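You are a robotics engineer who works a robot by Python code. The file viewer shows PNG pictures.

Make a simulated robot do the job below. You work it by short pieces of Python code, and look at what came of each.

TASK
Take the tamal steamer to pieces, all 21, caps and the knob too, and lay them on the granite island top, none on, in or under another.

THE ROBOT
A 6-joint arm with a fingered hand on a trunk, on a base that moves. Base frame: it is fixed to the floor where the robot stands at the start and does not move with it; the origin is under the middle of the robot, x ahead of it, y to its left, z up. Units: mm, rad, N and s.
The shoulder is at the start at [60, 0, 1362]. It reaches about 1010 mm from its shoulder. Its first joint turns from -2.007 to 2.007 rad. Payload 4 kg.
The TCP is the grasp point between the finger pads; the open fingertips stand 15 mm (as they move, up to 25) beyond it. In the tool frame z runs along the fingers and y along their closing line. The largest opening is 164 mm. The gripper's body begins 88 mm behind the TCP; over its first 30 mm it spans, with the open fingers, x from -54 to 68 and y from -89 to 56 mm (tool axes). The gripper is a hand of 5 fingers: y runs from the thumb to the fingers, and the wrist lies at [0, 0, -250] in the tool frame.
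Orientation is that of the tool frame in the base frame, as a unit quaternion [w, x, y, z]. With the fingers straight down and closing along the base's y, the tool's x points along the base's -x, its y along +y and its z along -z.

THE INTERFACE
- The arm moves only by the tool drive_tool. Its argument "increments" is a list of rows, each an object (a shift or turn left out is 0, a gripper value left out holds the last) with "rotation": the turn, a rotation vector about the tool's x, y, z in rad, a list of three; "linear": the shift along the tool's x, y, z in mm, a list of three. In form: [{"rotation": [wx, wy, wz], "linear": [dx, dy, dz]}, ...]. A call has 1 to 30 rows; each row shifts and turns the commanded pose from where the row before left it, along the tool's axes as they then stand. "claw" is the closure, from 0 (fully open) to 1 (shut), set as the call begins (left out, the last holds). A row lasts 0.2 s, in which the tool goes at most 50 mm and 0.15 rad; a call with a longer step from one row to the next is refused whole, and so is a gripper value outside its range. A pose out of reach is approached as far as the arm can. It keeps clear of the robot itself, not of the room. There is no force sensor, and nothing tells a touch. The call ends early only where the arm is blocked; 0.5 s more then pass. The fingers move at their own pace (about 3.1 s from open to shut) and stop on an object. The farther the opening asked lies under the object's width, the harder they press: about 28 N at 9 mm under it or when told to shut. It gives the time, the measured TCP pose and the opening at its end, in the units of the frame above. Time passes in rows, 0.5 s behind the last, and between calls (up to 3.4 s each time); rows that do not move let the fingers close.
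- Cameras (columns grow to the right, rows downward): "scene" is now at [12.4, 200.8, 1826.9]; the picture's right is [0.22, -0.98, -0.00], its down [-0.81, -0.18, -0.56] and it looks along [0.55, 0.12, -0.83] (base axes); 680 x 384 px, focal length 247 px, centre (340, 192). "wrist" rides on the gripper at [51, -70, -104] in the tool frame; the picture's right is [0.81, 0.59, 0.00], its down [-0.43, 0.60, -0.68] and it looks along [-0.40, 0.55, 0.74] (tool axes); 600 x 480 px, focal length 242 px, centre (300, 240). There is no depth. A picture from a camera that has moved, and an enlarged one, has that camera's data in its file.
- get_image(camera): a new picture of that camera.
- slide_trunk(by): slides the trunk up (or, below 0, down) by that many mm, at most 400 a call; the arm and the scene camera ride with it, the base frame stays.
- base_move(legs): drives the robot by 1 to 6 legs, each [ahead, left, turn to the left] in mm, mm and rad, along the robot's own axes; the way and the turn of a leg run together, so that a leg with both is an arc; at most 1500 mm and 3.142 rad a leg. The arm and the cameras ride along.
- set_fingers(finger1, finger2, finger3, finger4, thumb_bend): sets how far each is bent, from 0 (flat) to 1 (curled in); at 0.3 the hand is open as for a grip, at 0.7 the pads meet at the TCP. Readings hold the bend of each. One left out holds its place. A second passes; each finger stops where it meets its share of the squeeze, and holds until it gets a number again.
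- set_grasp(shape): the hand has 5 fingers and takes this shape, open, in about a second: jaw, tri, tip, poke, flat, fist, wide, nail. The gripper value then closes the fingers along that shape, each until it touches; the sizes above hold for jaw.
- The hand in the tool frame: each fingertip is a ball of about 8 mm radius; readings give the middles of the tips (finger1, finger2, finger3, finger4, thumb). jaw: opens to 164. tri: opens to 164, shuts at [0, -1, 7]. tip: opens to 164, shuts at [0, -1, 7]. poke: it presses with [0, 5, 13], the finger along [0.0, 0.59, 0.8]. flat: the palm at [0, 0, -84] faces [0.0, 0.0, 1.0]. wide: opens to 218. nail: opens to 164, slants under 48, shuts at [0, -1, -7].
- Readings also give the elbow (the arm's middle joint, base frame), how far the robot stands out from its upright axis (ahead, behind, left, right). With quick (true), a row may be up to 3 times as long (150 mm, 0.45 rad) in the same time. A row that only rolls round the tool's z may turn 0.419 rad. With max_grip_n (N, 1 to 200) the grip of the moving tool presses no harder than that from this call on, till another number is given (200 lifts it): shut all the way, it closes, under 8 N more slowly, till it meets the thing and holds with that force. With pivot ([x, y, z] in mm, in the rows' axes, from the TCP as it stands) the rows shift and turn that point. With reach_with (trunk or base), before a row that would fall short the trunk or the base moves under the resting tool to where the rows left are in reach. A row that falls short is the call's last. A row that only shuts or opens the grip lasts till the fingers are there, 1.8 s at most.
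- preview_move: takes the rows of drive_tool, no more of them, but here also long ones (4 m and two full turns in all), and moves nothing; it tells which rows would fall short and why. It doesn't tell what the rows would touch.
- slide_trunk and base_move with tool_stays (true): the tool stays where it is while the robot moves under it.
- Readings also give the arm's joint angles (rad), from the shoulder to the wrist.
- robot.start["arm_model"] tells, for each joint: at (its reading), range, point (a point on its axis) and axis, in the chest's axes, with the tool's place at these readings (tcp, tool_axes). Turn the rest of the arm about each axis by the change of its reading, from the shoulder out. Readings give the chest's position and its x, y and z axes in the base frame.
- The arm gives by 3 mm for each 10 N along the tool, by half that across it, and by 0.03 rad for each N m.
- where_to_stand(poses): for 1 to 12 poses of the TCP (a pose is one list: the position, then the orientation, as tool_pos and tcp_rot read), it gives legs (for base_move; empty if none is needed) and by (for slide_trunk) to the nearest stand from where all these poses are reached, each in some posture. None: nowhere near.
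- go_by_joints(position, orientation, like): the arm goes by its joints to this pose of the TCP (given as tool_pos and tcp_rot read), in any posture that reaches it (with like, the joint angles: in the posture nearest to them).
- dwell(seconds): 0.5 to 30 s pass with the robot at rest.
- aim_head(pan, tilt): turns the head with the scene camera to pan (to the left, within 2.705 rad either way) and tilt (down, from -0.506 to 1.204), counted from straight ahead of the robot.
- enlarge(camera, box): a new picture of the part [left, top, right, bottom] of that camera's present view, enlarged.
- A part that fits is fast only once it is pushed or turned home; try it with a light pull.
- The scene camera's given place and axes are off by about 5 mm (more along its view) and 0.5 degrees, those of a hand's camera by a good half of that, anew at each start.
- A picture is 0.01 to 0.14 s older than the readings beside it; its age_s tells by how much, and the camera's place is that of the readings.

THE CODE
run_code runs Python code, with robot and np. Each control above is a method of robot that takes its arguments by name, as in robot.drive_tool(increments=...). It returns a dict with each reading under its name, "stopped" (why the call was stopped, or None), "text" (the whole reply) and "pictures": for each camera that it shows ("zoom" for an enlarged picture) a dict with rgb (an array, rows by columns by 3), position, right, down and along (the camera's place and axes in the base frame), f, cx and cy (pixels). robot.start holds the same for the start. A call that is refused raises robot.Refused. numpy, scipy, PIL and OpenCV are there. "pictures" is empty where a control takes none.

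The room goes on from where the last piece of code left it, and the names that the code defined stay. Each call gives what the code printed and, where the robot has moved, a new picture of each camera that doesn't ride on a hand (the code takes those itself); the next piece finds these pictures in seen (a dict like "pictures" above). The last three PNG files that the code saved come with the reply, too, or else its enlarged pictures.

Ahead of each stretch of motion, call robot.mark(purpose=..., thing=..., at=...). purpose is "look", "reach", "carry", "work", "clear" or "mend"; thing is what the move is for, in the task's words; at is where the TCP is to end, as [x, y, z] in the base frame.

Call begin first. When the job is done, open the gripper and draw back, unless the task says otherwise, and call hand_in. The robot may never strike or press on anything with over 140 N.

Request:
begin()

```text
The code runs in /workdir/runs/start0.
time: 0.0
tool_pos: [322.9, -362.9, 1288.6]
tcp_rot: [0.0, 0.0, 1.0, 0.0]
width: 164.1
shape: jaw
bend: [0.3, 0.3, 0.3, 0.3, 0.3]
fingertips: [[84.8, -27.9, 6.4], [53.3, 72.0, 6.8], [-54.1, 74.0, 7.0], [-84.5, -28.6, 7.8], [-0.3, -89.3, 6.9]]
joint angles: [0.944, 0.113, 0.0, 1.981, 0.0, 1.045, -2.515]
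elbow: [105.4, -61.9, 1709.6]
trunk travel left (down, up): [-890.0, 100.0]
robot x, y, heading: [-4.7, 4.1, -0.001]
stands out: [420.0, 308.0, 308.0, 462.0]
chest position: [0.5, 0.1, 1361.5]
chest axes: [[1.0, 0.0, -0.0005], [0.0, 1.0, 0.0002], [0.0005, -0.0002, 1.0]]
head pan, tilt: [0.216, 0.974]
at 0 s; pictures: scene
```

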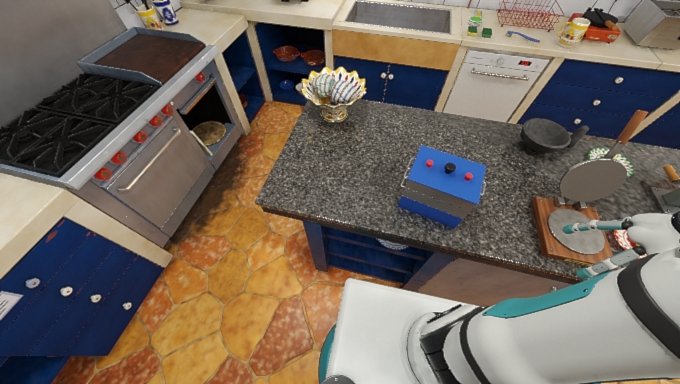

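```python
print(robot.start.keys())
for k,v in robot.start.items():
    if k not in('pictures',): print(k, v)
p=robot.start['pictures']['scene']
print({k:v for k,v in p.items() if k!='rgb'})
r=robot.enlarge(camera='scene', box=[385,130,505,240])
print(r['text'])
print({k:(v if k!='rgb' else v.shape) for k,v in r['pictures']['zoom'].items()})
```

```text
dict_keys(['stopped', 'text', 'time', 'tool_pos', 'tcp_rot', 'width', 'shape', 'bend', 'fingertips', 'joint angles', 'elbow', 'trunk travel left (down, up)', 'robot x, y, heading', 'stands out', 'chest position', 'chest axes', 'head pan, tilt', 'pictures', 'arm_model'])
stopped None
text time: 0.0
tool_pos: [322.9, -362.9, 1288.6]
tcp_rot: [0.0, 0.0, 1.0, 0.0]
width: 164.1
shape: jaw
bend: [0.3, 0.3, 0.3, 0.3, 0.3]
fingertips: [[84.8, -27.9, 6.4], [53.3, 72.0, 6.8], [-54.1, 74.0, 7.0], [-84.5, -28.6, 7.8], [-0.3, -89.3, 6.9]]
joint angles: [0.944, 0.113, 0.0, 1.981, 0.0, 1.045, -2.515]
elbow: [105.4, -61.9, 1709.6]
trunk travel left (down, up): [-890.0, 100.0]
robot x, y, heading: [-4.7, 4.1, -0.001]
stands out: [420.0, 308.0, 308.0, 462.0]
chest position: [0.5, 0.1, 1361.5]
chest axes: [[1.0, 0.0, -0.0005], [0.0, 1.0, 0.0002], [0.0005, -0.0002, 1.0]]
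head pan, tilt: [0.216, 0.974]
time 0.0
tool_pos [322.9, -362.9, 1288.6]
tcp_rot [0.0, 0.0, 1.0, 0.0]
width 164.1
shape jaw
bend [0.3, 0.3, 0.3, 0.3, 0.3]
fingertips [[84.8, -27.9, 6.4], [53.3, 72.0, 6.8], [-54.1, 74.0, 7.0], [-84.5, -28.6, 7.8], [-0.3, -89.3, 6.9]]
joint angles [0.944, 0.113, 0.0, 1.981, 0.0, 1.045, -2.515]
elbow [105.4, -61.9, 1709.6]
trunk travel left (down, up) [-890.0, 100.0]
robot x, y, heading [-4.7, 4.1, -0.001]
stands out [420.0, 308.0, 308.0, 462.0]
chest position [0.5, 0.1, 1361.5]
chest axes [[1.0, 0.0, -0.0005], [0.0, 1.0, 0.0002], [0.0005, -0.0002, 1.0]]
head pan, tilt [0.216, 0.974]
arm_model {'at': [0.94492, 0.11414, 0.0, 1.98165, -0.00017, 1.0458, -2.51554], 'range': [[-1.95477, 1.95477], [-0.31416, 2.70526], [0.0, 0.0], [0.03491, 2.56563], [-2.86234, 2.86234], [-1.41372, 1.41372], [-3.00197, 3.00197]], 'point': [[59.4, 0.3, -99.6], [59.4, 0.3, 0.4], [66.4, -9.4, 105.5], [105.4, -63.5, 346.4], [182.5, -170.1, 315.4], [321.9, -362.9, 177.7], [321.9, -362.9, 107.7]], 'axis': [[0.0005, -0.0002, -1.0], [0.8104, 0.5859, 0.0002], [0.0, 0.0, 0.0], [0.8104, 0.5859, 0.0002], [0.5072, -0.7014, -0.5008], [0.8104, 0.5859, 0.0002], [0.0004, -0.0003, -1.0]], 'slides': [False, False, False, False, False, False, False], 'tcp': [322.0, -363.0, -72.3], 'tool_axes': [[-1.0, 0.0, -0.0004], [0.0, 1.0, -0.0003], [0.0004, -0.0003, -1.0]]}
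{'position': array([  12.4,  200.8, 1826.9]), 'right': array([ 2.152e-01, -9.766e-01, -3.000e-04]), 'down': array([-0.8084, -0.178 , -0.561 ]), 'along': array([ 0.5478,  0.121 , -0.8278]), 'f': 246.6, 'cx': 340.0, 'cy': 192.0, 'age_s': 0.068}
3.49 times; it has an f, cx and cy of its own
{'position': array([  12.4,  200.8, 1826.9]), 'right': array([ 2.152e-01, -9.766e-01, -3.000e-04]), 'down': array([-0.8084, -0.178 , -0.561 ]), 'along': array([ 0.5478,  0.121 , -0.8278]), 'f': 860.8, 'cx': -26.5, 'cy': 216.4, 'age_s': 0.068, 'rgb': (384, 680, 3)}
at 0 s; pictures: 002_zoom.png
```

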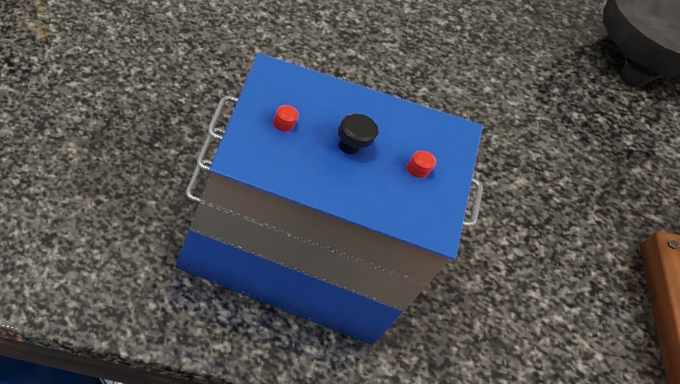

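```python
from PIL import Image
import cv2
def zoom(box,name,cam='scene'):
    r=robot.enlarge(camera=cam, box=box)
    z=r['pictures']['zoom']
    Image.fromarray(z['rgb']).save(name)
    return z
z1=zoom([395,140,495,196],'z1.png')
z2=zoom([390,172,490,230],'z2.png')
z3=zoom([240,60,680,300],'z3.png')
print(z1['f'],z2['f'],z3['f'])
```

```text
1676.8 1632.6 381.1
at 0 s; pictures: z1.png, z2.png, z3.png
```

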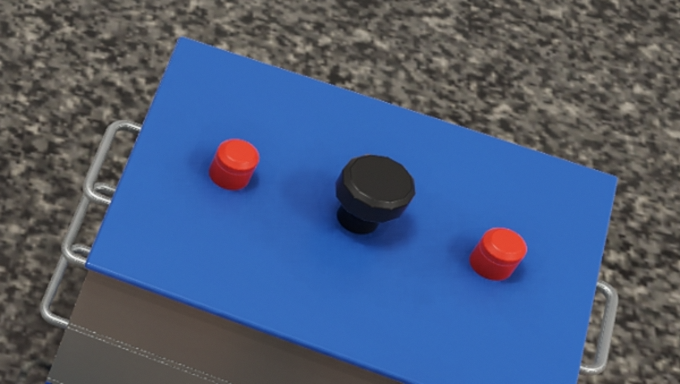

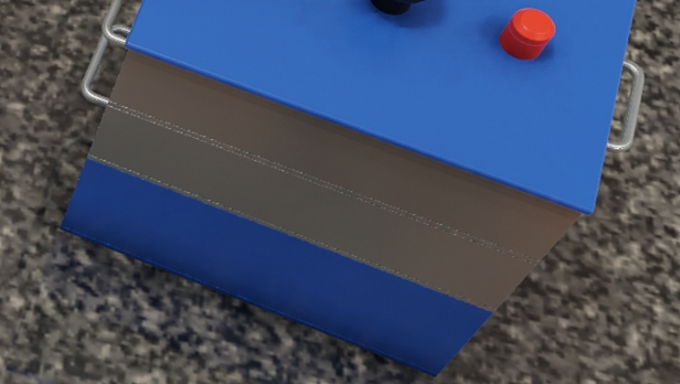

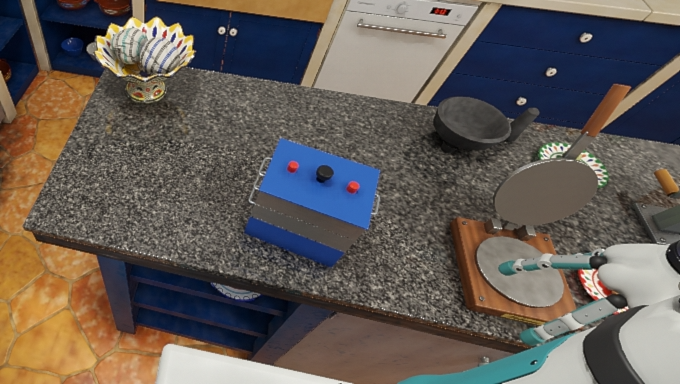

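```python
r=robot.get_image(camera='wrist')
w0=r['pictures']['wrist']
print({k:v for k,v in w0.items() if k!='rgb'})
Image.fromarray(w0['rgb']).resize((1200,960),Image.LANCZOS).save('w0.png')
s0=robot.start['pictures']['scene']
Image.fromarray(s0['rgb']).resize((1360,768),Image.LANCZOS).save('s0.png')
```

```text
{'position': array([ 271.7, -434.3, 1392.2]), 'right': array([-8.087e-01,  5.881e-01, -6.000e-04]), 'down': array([0.4324, 0.5952, 0.6774]), 'along': array([ 0.3988,  0.5476, -0.7356]), 'f': 242.1, 'cx': 300.0, 'cy': 240.0, 'age_s': 0.078}
at 0 s; pictures: w0.png, s0.png
```

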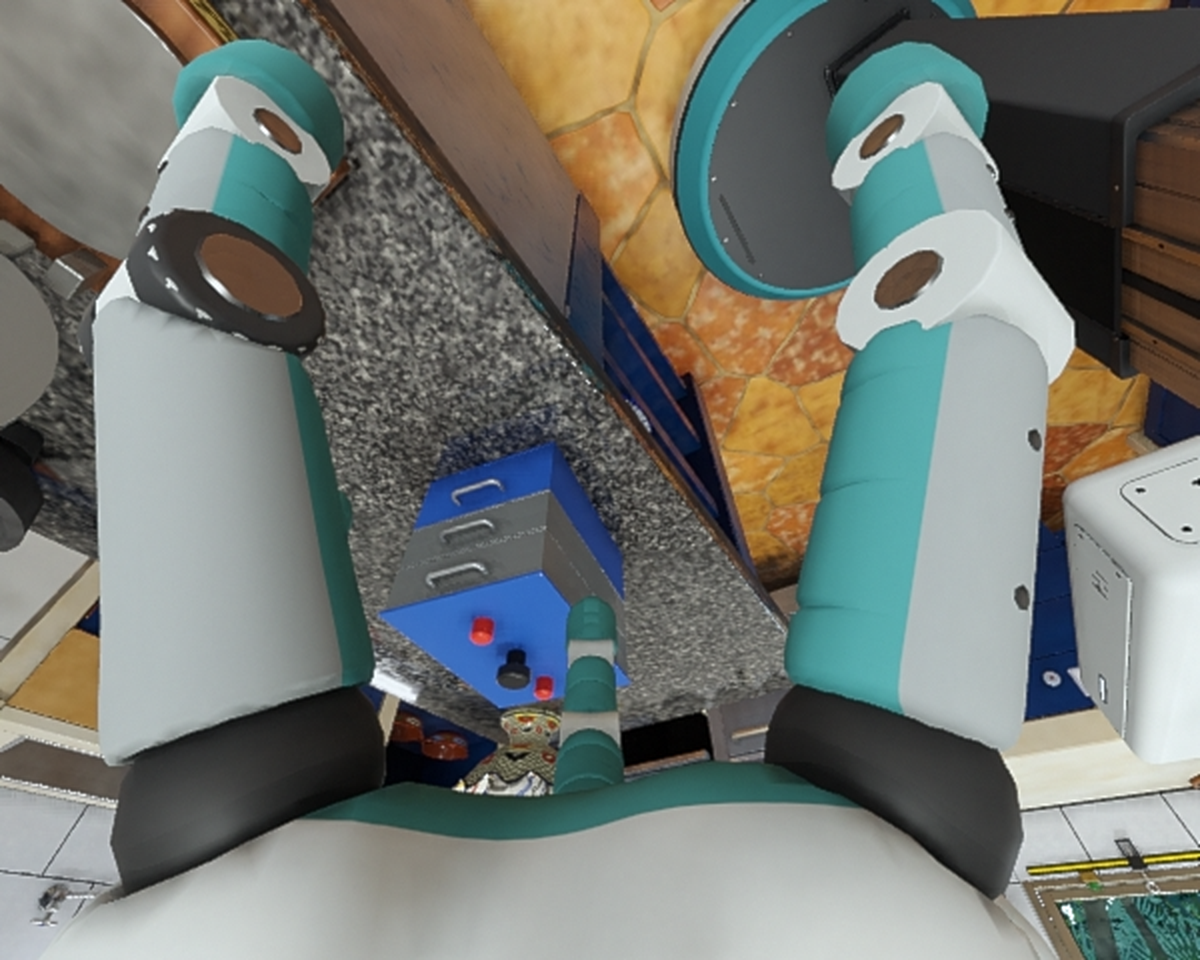

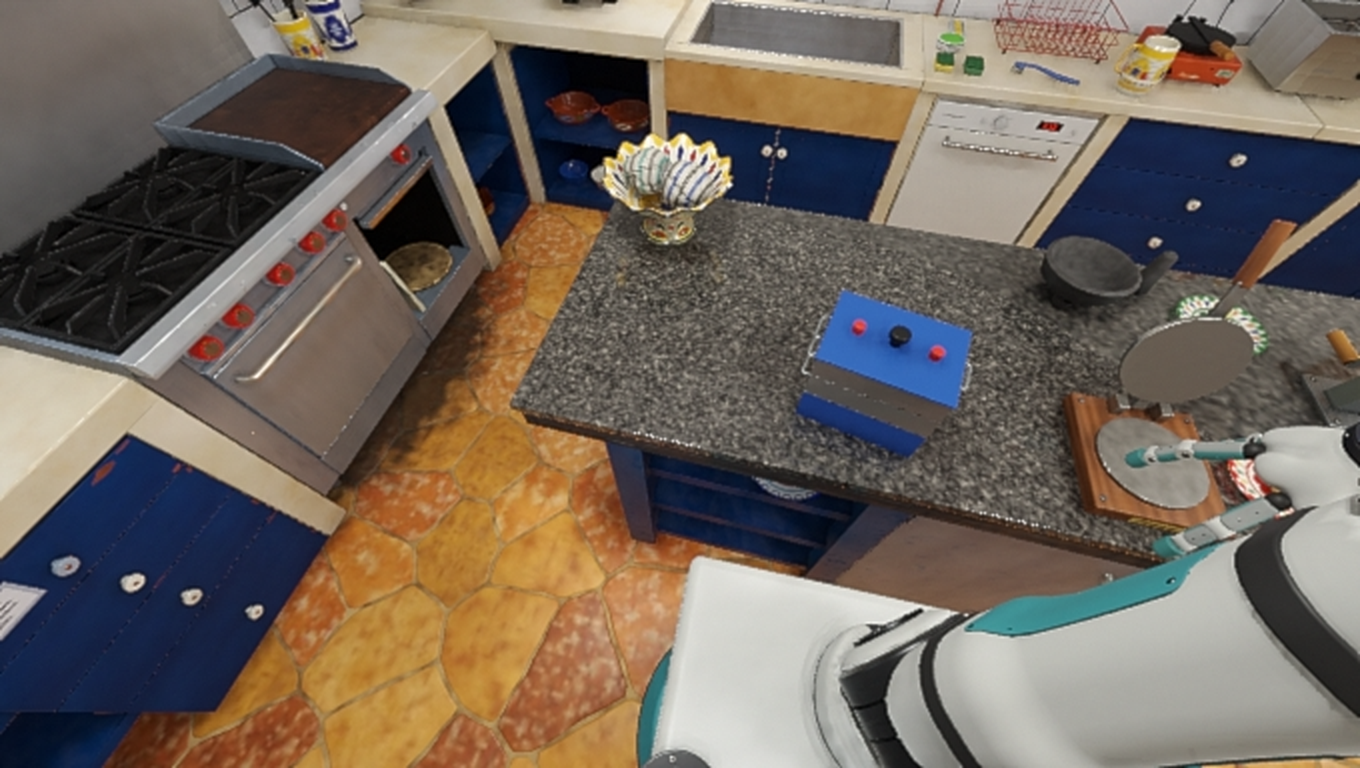

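```python
z4=zoom([180,210,330,360],'z4.png','wrist')
print({k:(v if k!='rgb' else v.shape) for k,v in z4.items()})
z5=zoom([385,135,505,235],'z5.png')
print({k:(v if k!='rgb' else v.shape) for k,v in z5.items()})
Image.fromarray(z4['rgb']).resize((1200,960),Image.LANCZOS).save('z4.png')
Image.fromarray(z5['rgb']).resize((1360,768),Image.LANCZOS).save('z5.png')
```

```text
{'position': array([ 271.7, -434.3, 1392.2]), 'right': array([-8.087e-01,  5.881e-01, -6.000e-04]), 'down': array([0.4324, 0.5952, 0.6774]), 'along': array([ 0.3988,  0.5476, -0.7356]), 'f': 774.6, 'cx': 444.0, 'cy': 96.0, 'age_s': 0.078, 'rgb': (480, 600, 3)}
{'position': array([  12.4,  200.8, 1826.9]), 'right': array([ 2.152e-01, -9.766e-01, -3.000e-04]), 'down': array([-0.8084, -0.178 , -0.561 ]), 'along': array([ 0.5478,  0.121 , -0.8278]), 'f': 946.9, 'cx': -63.2, 'cy': 218.9, 'age_s': 0.068, 'rgb': (384, 680, 3)}
at 0 s; pictures: z4.png, z5.png
```

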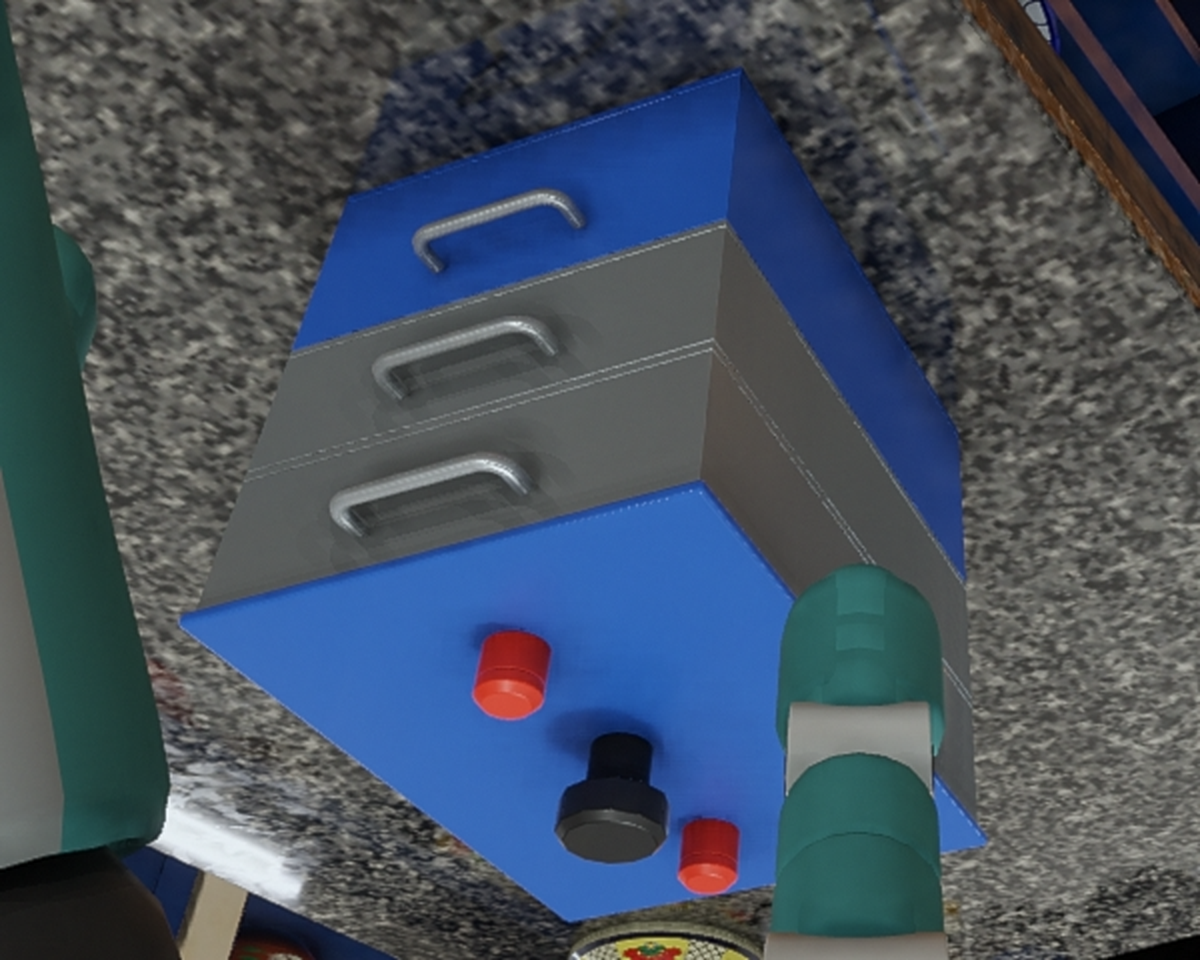

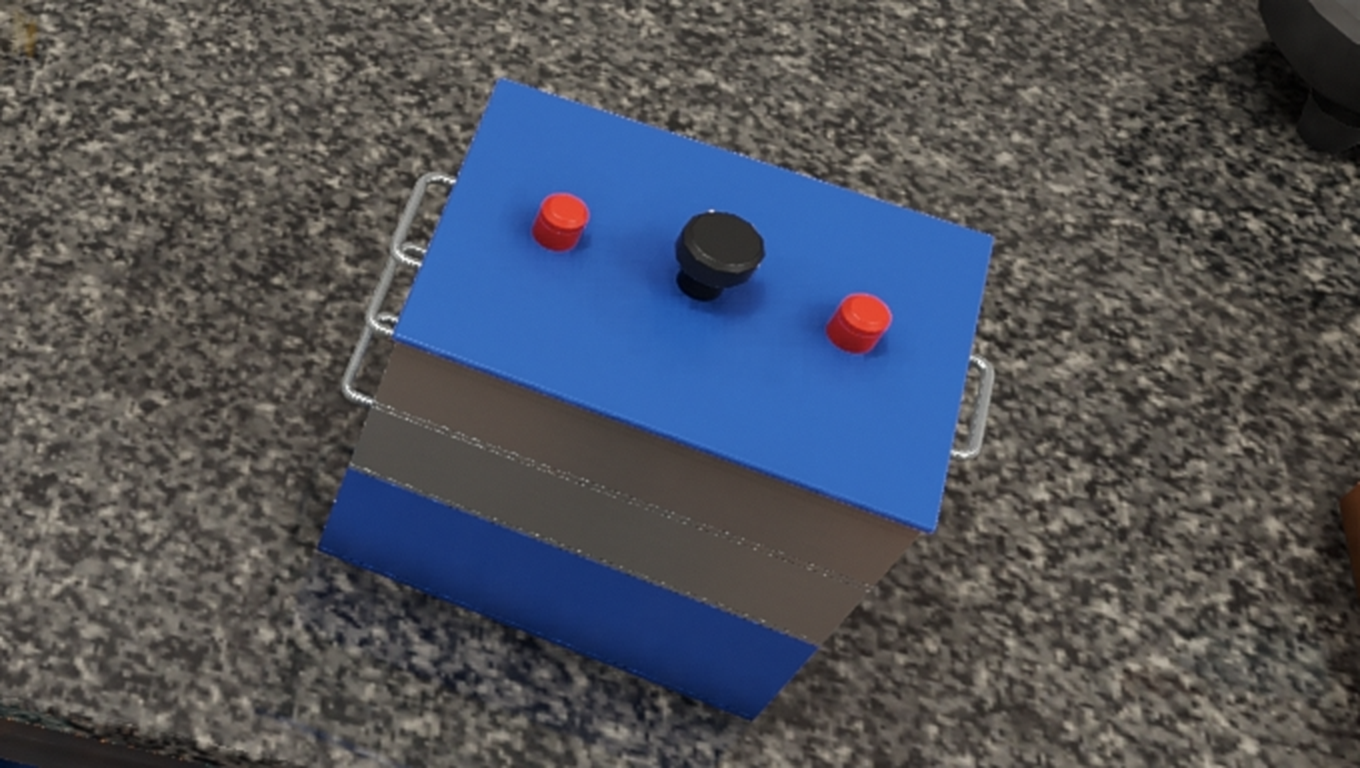

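```python
def ray(p,u,v,s=1):
    u=(u+0.5)/s-0.5 if False else u/s; v=v/s
    d=p['right']*(u-p['cx'])/p['f']+p['down']*(v-p['cy'])/p['f']+p['along']
    return np.array(p['position'],float), d/np.linalg.norm(d)
def tri(*rs):
    A=np.zeros((3,3));b=np.zeros(3)
    for o,d in rs:
        M=np.eye(3)-np.outer(d,d);A+=M;b+=M@o
    x=np.linalg.solve(A,b)
    return x,[round(float(np.linalg.norm(np.cross(x-o,d))),1) for o,d in rs]
def onz(p,u,v,z,s=1):
    o,d=ray(p,u,v,s); return o+d*(z-o[2])/d[2]
def proj(p,X,s=1):
    v=np.array(X,float)-p['position']; z=v@p['along']
    return np.array([(v@p['right']/z*p['f']+p['cx'])*s,(v@p['down']/z*p['f']+p['cy'])*s])
np.set_printoptions(precision=1,suppress=True)
pairs={'lidNR':((933,531),(703,484)),'lidFR':((993,237),(181,621)),'lidNL':((393,336),(986,842)),'lidFL':((499,78),(570,921)),
'botNR':((752,719),(741,69)),'b/gNR':((817,647),(726,223)),'seamNR':((869,590),(714,345)),'botNL':((319,548),(960,430)),'bgNL':((350,466),(964,580)),
'capR':((864,311),(508,698)),'capL':((565,210),(708,877)),'knob':((722,240),(610,838))}
for k,(a,b) in pairs.items():
    print(k,*tri(ray(z5,*a,2),ray(z4,*b,2)))
```

```text
lidNR [ 537.9 -162.2 1111.6] [0.1, 0.1]
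lidFR [ 722.8 -207.5 1111.7] [1.9, 1.9]
lidNL [ 595.1   77.8 1114.3] [1.5, 1.5]
lidFL [ 778.6   34.2 1114.6] [2.4, 2.4]
botNR [ 543.9 -160.8  907.1] [0.9, 0.9]
b/gNR [ 542.4 -159.8  994. ] [0.5, 0.5]
seamNR [ 541.5 -160.  1052.5] [0.5, 0.5]
botNL [598.6  74.1 910.7] [0.7, 0.7]
bgNL [599.1  74.2 995.4] [0.2, 0.2]
capR [ 643.  -132.4 1131.7] [1.7, 1.7]
capL [ 674.7    4.8 1133.3] [1.7, 1.7]
knob [ 658.8  -63.4 1147.5] [2.2, 2.2]
at 0 s; pictures: none, as the robot has not moved
```

```python
ZT=908.
for n,(u,v) in {'NL':(511,405),'FL':(615,195),'nearR':(1150,555),'farR':(1340,295),'bowlfoot':(668,232),'molc':(1085,295),'pressFL':(1066,402),'pressNL':(1085,515)}.items():
    print(n,onz(s0,u,v,ZT,2))
def topdown(p,z,x0,x1,y0,y1,res=1.0,grid=100,name='td.png',marks=()):
    H=int((x1-x0)/res);W=int((y1-y0)/res)
    xs=x1-(np.arange(H)+.5)*res; ys=y1-(np.arange(W)+.5)*res
    X,Y=np.meshgrid(xs,ys,indexing='ij')
    V=np.stack([X,Y,np.full_like(X,z)],-1)-p['position']
    zz=V@p['along']
    u=(V@p['right']/zz*p['f']+p['cx']-0.5).astype('f4'); v=(V@p['down']/zz*p['f']+p['cy']-0.5).astype('f4')
    u[zz<=0]=-10
    im=cv2.remap(np.ascontiguousarray(p['rgb']),u,v,cv2.INTER_CUBIC)
    if grid:
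        ov=im.copy()
        for x in np.arange(np.ceil(x0/grid)*grid,x1,grid):
            r=int((x1-x)/res); cv2.line(ov,(0,r),(W,r),(255,255,0),1)
        for y in np.arange(np.ceil(y0/grid)*grid,y1,grid):
            c=int((y1-y)/res); cv2.line(ov,(c,0),(c,H),(255,255,0),1)
        im=cv2.addWeighted(im,.65,ov,.35,0)
        for x in np.arange(np.ceil(x0/grid)*grid,x1,grid):
            r=int((x1-x)/res); cv2.putText(im,str(int(x)),(2,r-2),0,.45,(255,255,0),1)
        for y in np.arange(np.ceil(y0/grid)*grid,y1,grid):
            c=int((y1-y)/res); cv2.putText(im,str(int(y)),(c+2,12),0,.45,(255,255,0),1)
    for m in marks:
        cv2.drawMarker(im,(int((y1-m[1])/res),int((x1-m[0])/res)),(0,255,0),cv2.MARKER_CROSS,10,1)
    if name: Image.fromarray(im).save(name)
    return im
_=topdown(z3,ZT,350,1400,-900,900,1.4)
```

```text
NL [486.8 684.3 908. ]
FL [1255.9  677.5  908. ]
nearR [ 437.1 -582.2  908. ]
farR [ 1253.2 -1257.6   908. ]
bowlfoot [1123.3  480.9  908. ]
molc [1112.8 -619.5  908. ]
pressFL [ 756.1 -502.9  908. ]
pressNL [ 491.9 -484.1  908. ]
at 0 s; pictures: td.png
```

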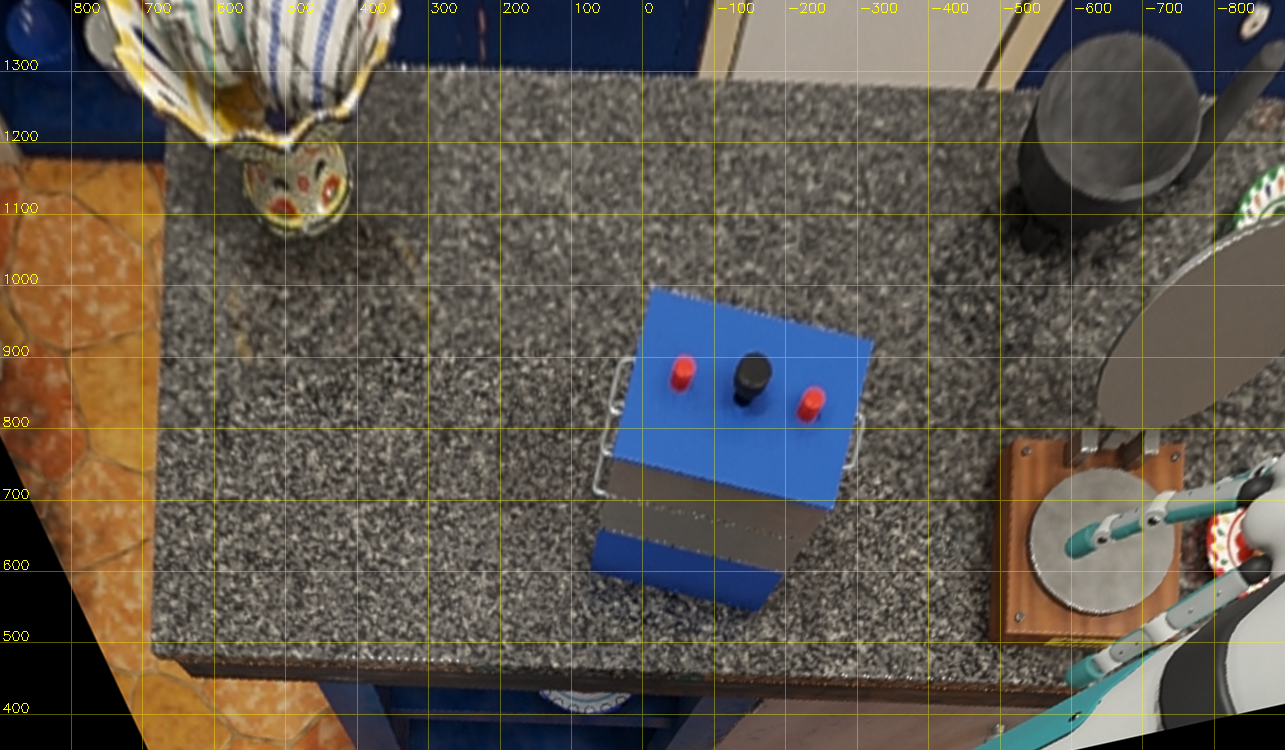

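```python
from scipy.spatial.transform import Rotation as Rot, Slerp
np.set_printoptions(precision=2,suppress=True)
def q2R(q): return Rot.from_quat([q[1],q[2],q[3],q[0]]).as_matrix()
def R2q(R):
    q=Rot.from_matrix(R).as_quat(); return [float(q[3]),float(q[0]),float(q[1]),float(q[2])]
def Rdown(ydeg,tilt=0.,tiltdir=0.):
    # tool z down, tool y (thumb->fingers) at azimuth ydeg ; tilt: lean tool z toward azimuth tiltdir by tilt degrees
    a=np.radians(ydeg); y=np.array([np.cos(a),np.sin(a),0]); z=np.array([0,0,-1.]); R=np.stack([np.cross(y,z),y,z],1)
    if tilt:
        b=np.radians(tiltdir); ax=np.cross(z,[np.cos(b),np.sin(b),0]); R=Rot.from_rotvec(ax*np.radians(tilt)).as_matrix()@R
    return R
S={'P':np.array(robot.start['tool_pos'],float),'R':q2R(robot.start['tcp_rot']),'last':robot.start}
def plan(wps,v=45.,w=0.14,blend=40.,ease=True,vend=None,P0=None,R0=None):
    P0=S['P'] if P0 is None else P0; R0=S['R'] if R0 is None else R0
    Ps=[P0];Rs=[R0];vs=[]
    for wp in wps:
        Ps.append(np.array(wp[0],float)); Rs.append(wp[1] if len(wp)>1 and wp[1] is not None else Rs[-1]); vs.append(wp[2] if len(wp)>2 else v)
    # dense polyline in nominal time (rows)
    T=[0.]
    for i in range(len(Ps)-1):
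        d=np.linalg.norm(Ps[i+1]-Ps[i]); a=Rot.from_matrix(Rs[i].T@Rs[i+1]).magnitude()
        T.append(T[-1]+max(d/vs[i],a/w,1e-3))
    T=np.array(T); sl=Slerp(T,Rot.from_matrix(np.array(Rs)))
    Ps=np.array(Ps)
    k=1.6 if ease else 0.0   # box filter (in rows) rounds the corners and eases both ends
    N=int(np.ceil(T[-1]+k-1e-6)); N=max(N,1)
    out=[]
    for j in range(1,N+1):
        t=j/N*(T[-1]+k)
        ts=np.clip(t-np.linspace(0,k,17),0,T[-1])
        P=np.stack([np.interp(ts,T,Ps[:,c]) for c in range(3)],1).mean(0)
        R=sl(ts).mean().as_matrix()
        out.append((P,R))
    return out
def torows(poses,P0=None,R0=None):
    P=S['P'] if P0 is None else P0; R=S['R'] if R0 is None else R0; rows=[]
    for Pn,Rn in poses:
        rows.append({'linear':[float(x) for x in R.T@(Pn-P)],'rotation':[float(x) for x in Rot.from_matrix(R.T@Rn).as_rotvec()]}); P,R=Pn,Rn
    return rows
def report(r,full=False):
    S['last']=r
    P=np.array(r['tool_pos']);R=q2R(r['tcp_rot'])
    print('t',r['time'],'pos',P,'err',P-S['P'],'rerr',np.round(Rot.from_matrix(R@S['R'].T).as_rotvec(),3).tolist(),'w',r['width'],'stop',r['stopped'])
    if full: print(' q',r['joint angles'],'tips',r['fingertips'],'bend',r['bend'],'base',r['robot x, y, heading'],'trunk',r['trunk travel left (down, up)'])
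def sync():
    r=S['last']; S['P']=np.array(r['tool_pos'],float); S['R']=q2R(r['tcp_rot'])
def run(poses,claw=None,full=False,**kw):
    r=None
    for i in range(0,len(poses),30):
        ch=poses[i:i+30]; a=dict(increments=torows(ch),**kw)
        if claw is not None and i==0: a['claw']=float(claw)
        r=robot.drive_tool(**a)
        S['P'],S['R']=ch[-1]
        report(r,full)
        if r['stopped']:
            print(r['text']); sync(); break
    return r
def go(wps,claw=None,v=45.,w=0.14,ease=True,full=False,**kw):
    return run(plan(wps,v=v,w=w,ease=ease),claw=claw,full=full,**kw)
def grip(claw,n=1,full=True,**kw):
    return run([(S['P'],S['R'])]*n,claw=claw,full=full,**kw)
def prev(wps,**kw):
    r=robot.preview_move(increments=torows([(np.array(w[0],float),w[1]) for w in wps])); print(r['text']); return r
def cl(wd): return float(np.clip(1-wd/164.,0,1))
def pic(cam='wrist',name=None,s=2):
    p=robot.get_image(camera=cam)['pictures'][cam]
    h,w=p['rgb'].shape[:2]
    Image.fromarray(p['rgb']).resize((w*s,h*s),Image.LANCZOS).save(name or cam+'.png'); return p
def zm(box,name,cam='scene',s=2):
    p=robot.enlarge(camera=cam,box=[float(b) for b in box])['pictures']['zoom']
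    h,w=p['rgb'].shape[:2]
    if name: Image.fromarray(p['rgb']).resize((w*s,h*s),Image.LANCZOS).save(name)
    return p
YAW=-13.4
prev([([643,-132,1200],Rdown(YAW)),([643,-132,1130],Rdown(YAW)),([643,-132,1170],Rdown(YAW)),([560,-400,1000],Rdown(YAW)),([560,-400,925],Rdown(YAW))])
print(len(plan([([643,-132,1200],Rdown(YAW))])))
print(onz(s0,640,541,0,2),onz(s0,808,572,0,2))
```

```text
every row is in reach
fingertips at the last pose, as now bent (base frame): [[552.0, -311.0, 919.0], [643.0, -366.0, 919.0], [618.0, -469.0, 919.0], [513.0, -477.0, 919.0], [472.0, -380.0, 919.0]]
15
[508.01 461.38   0.  ] [ 530.63 -150.49    0.  ]
at 0 s; pictures: scene
```

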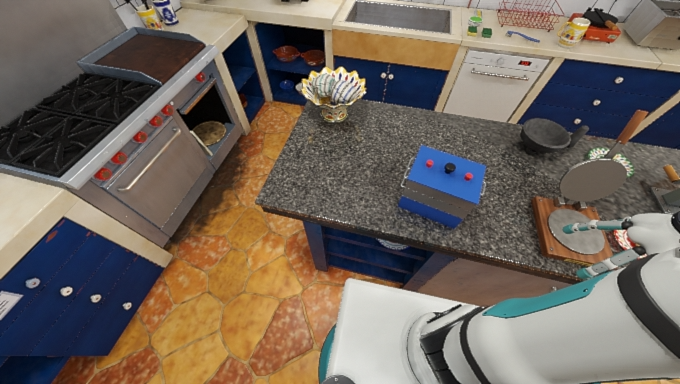

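```python
robot.mark(purpose='reach',thing='right red cap',at=[643,-132,1135])
r=robot.set_grasp(shape='tri'); report(r,True)
r=go([([643,-132,1195],Rdown(YAW))],claw=cl(55),full=True)
w1=pic()
```

```text
t 0.9 pos [ 322.9 -362.9 1288.6] err [0. 0. 0.] rerr [0.0, 0.0, 0.0] w 164.1 stop None
 q [0.944, 0.113, 0.0, 1.981, 0.0, 1.045, -2.515] tips [[112.0, -36.2, -9.9], [53.3, 72.0, 6.8], [-54.1, 74.0, 7.0], [-112.1, -35.4, -10.2], [-0.3, -89.3, 6.9]] bend [0.0, 0.3, 0.3, 0.0, 0.25] base [-4.7, 4.1, -0.001] trunk [-890.0, 100.0]
t 4.8 pos [ 642.8 -131.5 1194.8] err [-0.2  0.5 -0.2] rerr [-0.004, 0.005, 0.003] w 55.1 stop None
 q [0.223, 0.609, 0.0, 1.527, -0.002, 1.007, 0.01] tips [[112.9, -36.6, -11.0], [20.8, 27.7, 5.8], [-20.3, 28.2, 6.3], [-112.6, -37.4, -10.1], [-0.7, -35.6, 6.7]] bend [0.0, 0.57, 0.57, 0.0, 0.57] base [-4.7, 4.1, -0.001] trunk [-890.0, 100.0]
at 5 s; pictures: scene, wrist.png
```

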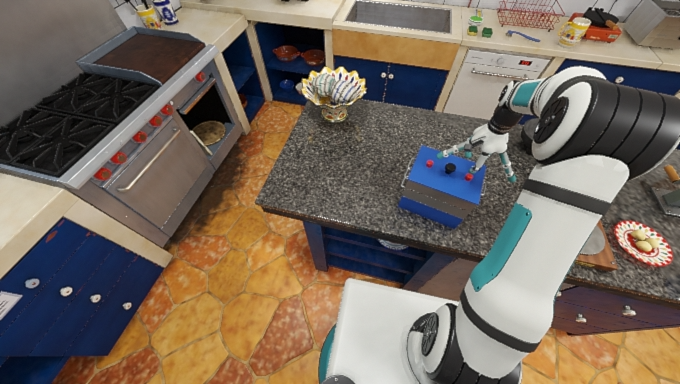

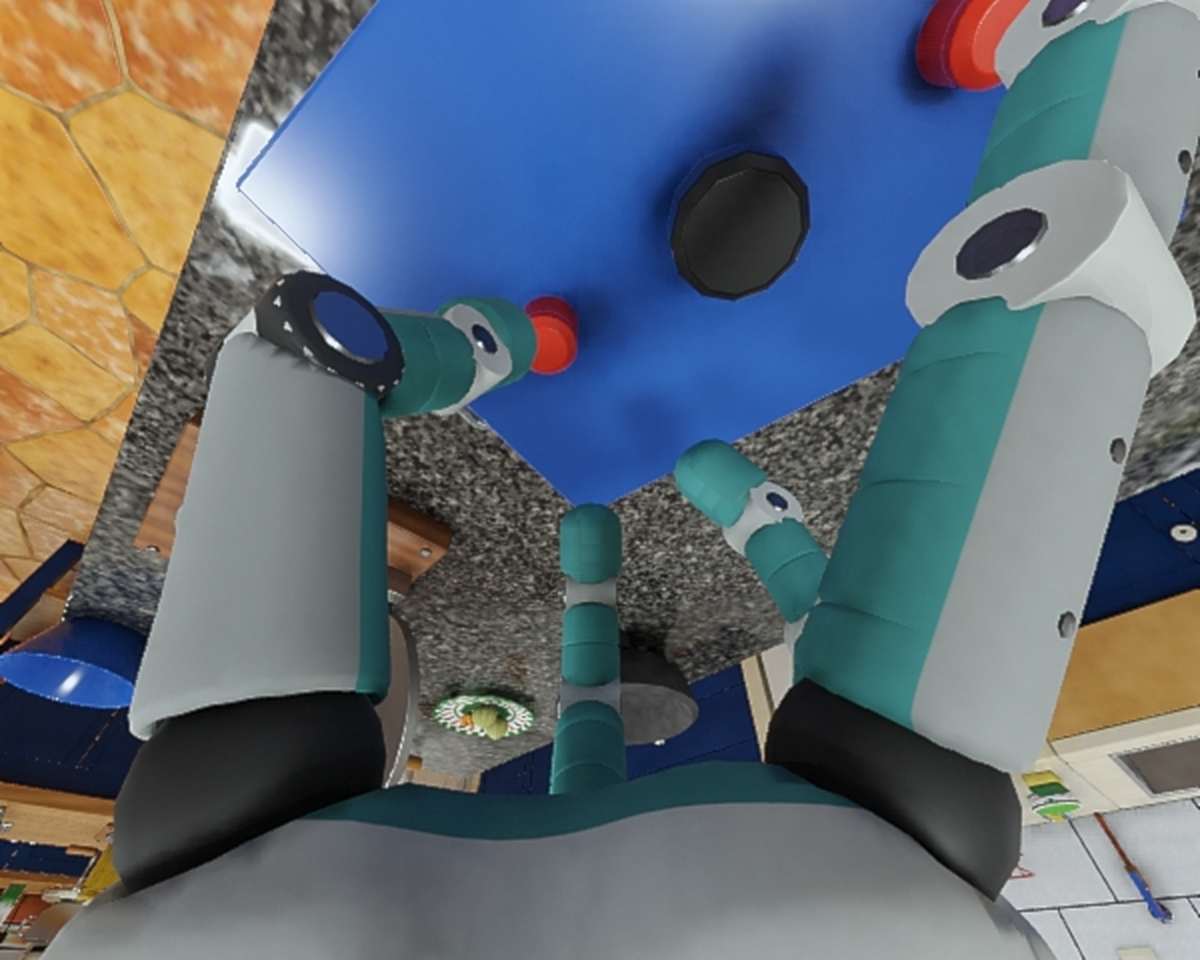

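```python
zc=zm([240,60,420,204],'zc.png','wrist')
for k,a,b,c in [('capR',(864,311),(508,698),(548,343)),('knob',(722,240),(610,838),(741,232)),('lidNR',(933,531),(703,484),(238,187))]:
    print(k,*tri(ray(z5,*a,2),ray(z4,*b,2),ray(w1,*c,2)), tri(ray(z4,*b,2),ray(w1,*c,2)), onz(w1,*c,{'capR':1132,'knob':1147.5,'lidNR':1112}[k],2))
print(zc['f'],zc['cx'],zc['cy'],w1['position'])
```

```text
capR [ 631.88 -135.69 1138.19] [7.9, 5.5, 7.7] (array([ 627.92, -140.99, 1140.07]), [4.4, 4.4]) [ 626.2 -141.5 1132. ]
knob [ 650.2   -67.06 1150.67] [6.6, 5.3, 7.7] (array([ 644.85,  -72.83, 1155.31]), [4.5, 4.5]) [ 643.94  -70.44 1147.5 ]
lidNR [ 528.45 -164.45 1121.04] [7.4, 5.9, 6.8] (array([ 524.72, -170.21, 1122.12]), [3.9, 3.9]) [ 518.2  -173.39 1112.  ]
806.9 200.0 600.0 [ 586.6  -64.9 1298.2]
at 5 s; pictures: zc.png
```

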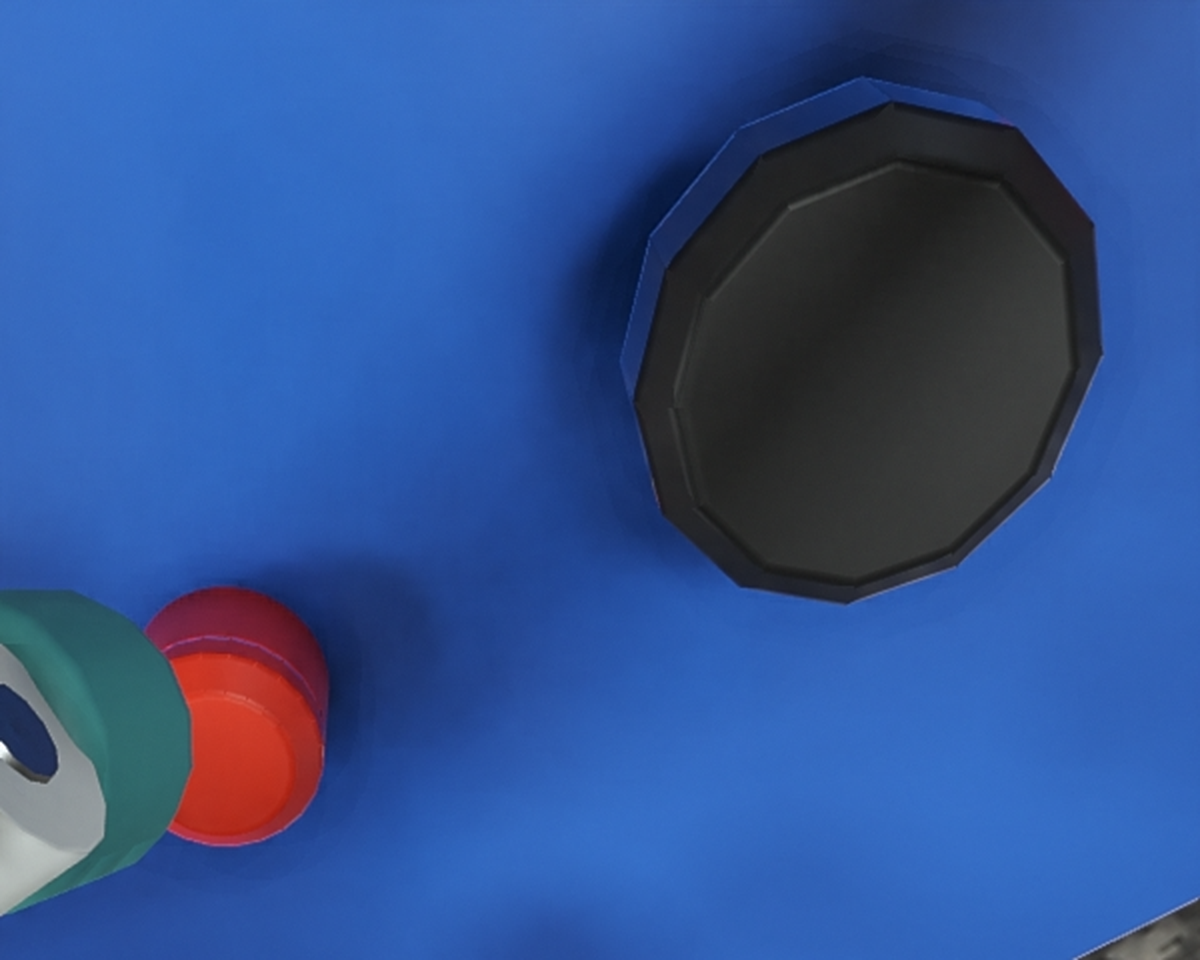

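```python
def tipsW(r):
    P=np.array(r['tool_pos']);R=q2R(r['tcp_rot']); return [P+R@np.array(t) for t in r['fingertips']]
def overlay(p,pts,rad=None,s=2,name='ov.png',lines=()):
    h,w=p['rgb'].shape[:2]
    im=cv2.resize(p['rgb'],(w*s,h*s),interpolation=cv2.INTER_CUBIC)
    for X in pts:
        uv=proj(p,X,s); c=(int(round(uv[0]-.5)),int(round(uv[1]-.5)))
        if max(abs(c[0]),abs(c[1]))>1e4: continue
        cv2.drawMarker(im,c,(255,255,0),cv2.MARKER_CROSS,10,1)
        if rad: cv2.circle(im,c,int(rad*p['f']*s/((np.array(X)-p['position'])@p['along'])),(255,255,0),1)
    for L in lines:
        q=np.array([proj(p,X,s) for X in L]).round().astype(np.int32); cv2.polylines(im,[q],False,(0,255,0),1)
    Image.fromarray(im).save(name)
zt=zm([200,130,420,306],None,'wrist')
overlay(zt,tipsW(S['last']),8,name='ov1.png')
zs=zm([420,120,530,190],None)
overlay(zs,tipsW(S['last']),8,name='ov2.png')
```

```text
at 5 s; pictures: ov1.png, ov2.png
```

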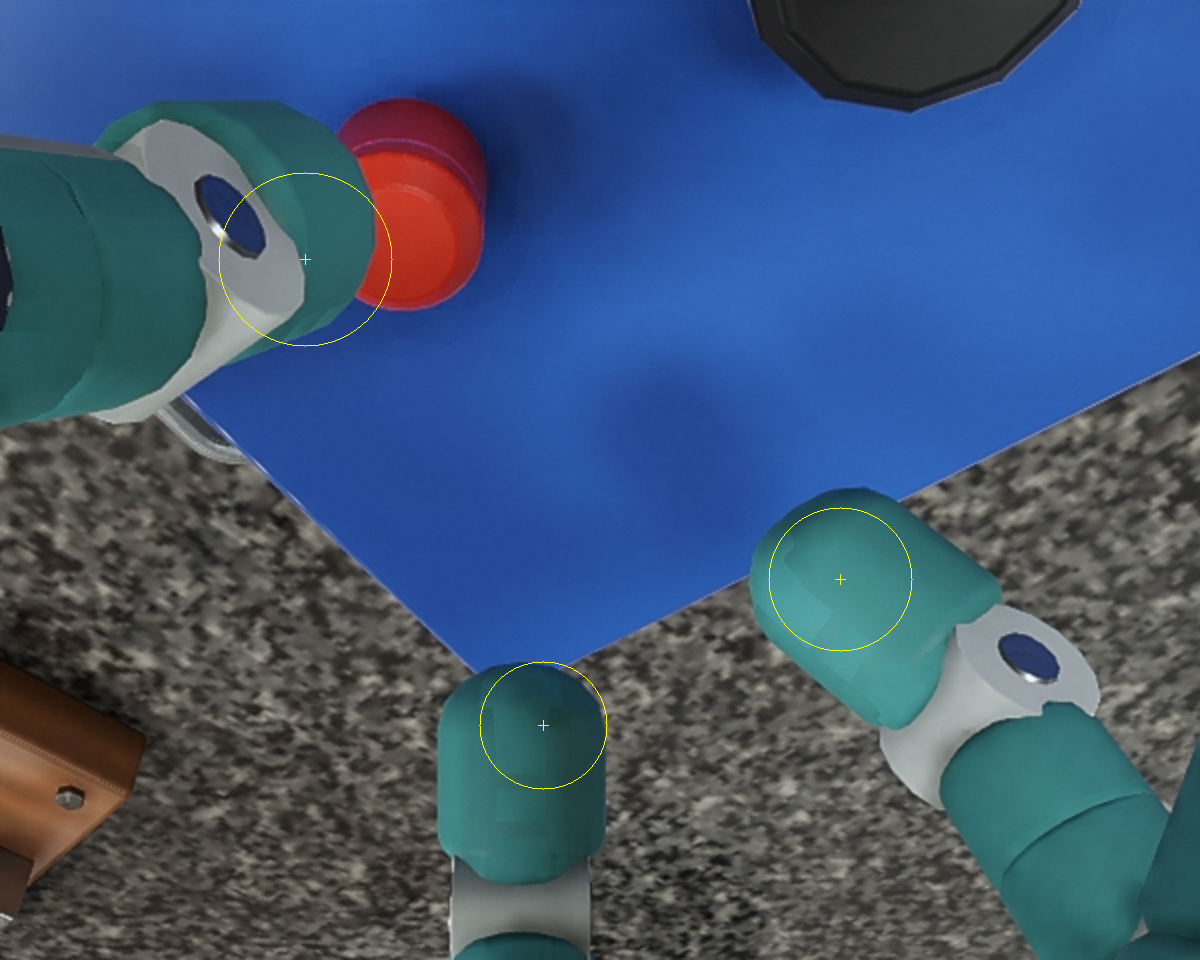

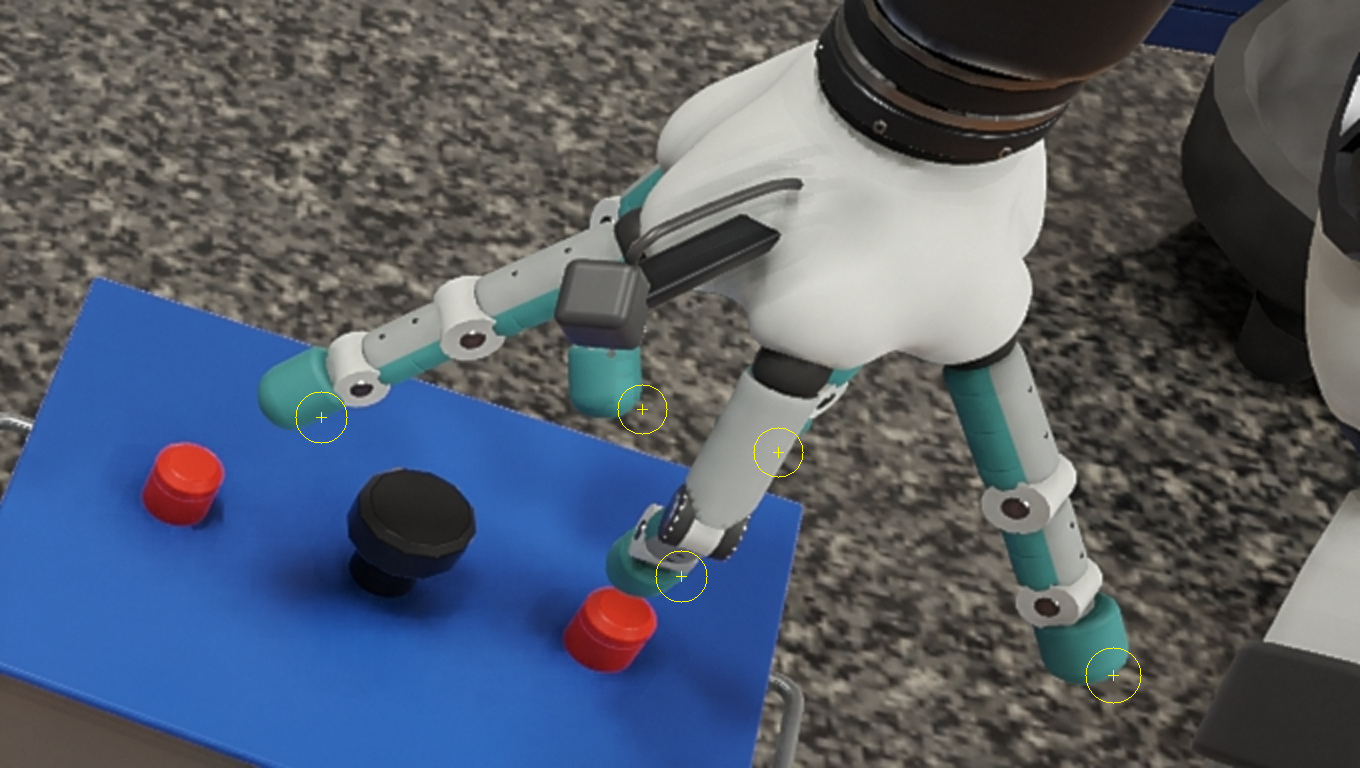

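```python
from scipy.optimize import least_squares
CAL={'scene':np.zeros(6),'wrist':np.zeros(6)}
def camof(p): return p.get('cam') or ('scene' if p['rgb'].shape[1]==680 else 'wrist')
def fix(p,cal=None):
    if p.get('fixed'): p=p['raw']
    c=(cal or CAL)[camof(p)]
    M=np.stack([p['right'],p['down'],p['along']],1); U,_,Vt=np.linalg.svd(M); M=U@Vt
    M2=M@Rot.from_rotvec(c[3:]/1000).as_matrix()
    q=dict(p); q.update(position=np.array(p['position'])+M@c[:3],right=M2[:,0],down=M2[:,1],along=M2[:,2],fixed=True,raw=p); return q
def match(pa,pb,z,box,res=1.5,patch=24,search=14,step=24,thr=0.55):
    x0,x1,y0,y1=box
    A=cv2.cvtColor(topdown(fix(pa),z,x0,x1,y0,y1,res,0,None),cv2.COLOR_RGB2GRAY).astype('f4')
    B=cv2.cvtColor(topdown(fix(pb),z,x0,x1,y0,y1,res,0,None),cv2.COLOR_RGB2GRAY).astype('f4')
    mA=cv2.erode((A>0).astype('u1'),np.ones((5,5)));mB=cv2.erode((B>0).astype('u1'),np.ones((5,5)))
    bp=lambda I: cv2.GaussianBlur(I,(0,0),1.0)-cv2.GaussianBlur(I,(0,0),5)
    A=bp(A);B=bp(B);out=[]
    for r in range(patch+search,A.shape[0]-patch-search,step):
        for c in range(patch+search,A.shape[1]-patch-search,step):
            if mA[r-patch:r+patch,c-patch:c+patch].mean()<.98 or mB[r-patch:r+patch,c-patch:c+patch].mean()<.98: continue
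            t=A[r-patch:r+patch,c-patch:c+patch]
            if np.median(np.abs(t))<2.5: continue
            m=cv2.matchTemplate(B[r-patch-search:r+patch+search,c-patch-search:c+patch+search],t,cv2.TM_CCOEFF_NORMED)
            _,mx,_,(j,i)=cv2.minMaxLoc(m)
            if mx<thr or i in(0,2*search) or j in(0,2*search): continue
            di=.5*(m[i-1,j]-m[i+1,j])/(m[i-1,j]-2*mx+m[i+1,j]); dj=.5*(m[i,j-1]-m[i,j+1])/(m[i,j-1]-2*mx+m[i,j+1])
            XA=np.array([x1-r*res,y1-c*res,z]); XB=XA-np.array([(i+di-search)*res,(j+dj-search)*res,0])
            out.append((pa,proj(fix(pa),XA),pb,proj(fix(pb),XB),mx,XA,XB-XA))
    return out
zA=zm([470,110,600,250],None); zB=z5
zw=zm([130,170,330,330],None,'wrist'); zw2=zm([280,150,480,330],None,'wrist')
G=[]
for a,b in [(z5,z4),(z5,w0),(z5,zw),(z5,zw2),(zw,w0),(zA,zw),(zA,w0),(z3,w0)]:
    m=match(a,b,ZT,(440,1200,-560,500),search=24); 
    print(len(m), np.median([x[6] for x in m],0) if m else '', np.std([x[6] for x in m],0) if m else '');G+=m
```

```text
25 [1.23 1.54 0.  ] [2.42 1.68 0.  ]
45 [ 0.18 -0.81  0.  ] [1.16 3.73 0.  ]
19 [-17.67 -18.35   0.  ] [1.18 1.02 0.  ]
35 [-13.1  -17.42   0.  ] [0.73 2.73 0.  ]
0  
12 [-17.47 -17.82   0.  ] [0.65 0.92 0.  ]
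37 [-1.22 -4.31  0.  ] [2.05 2.07 0.  ]
134 [1.31 0.39 0.  ] [4.19 4.06 0.  ]
at 5 s; pictures: 018_zoom.png, 019_zoom.png, 020_zoom.png
```

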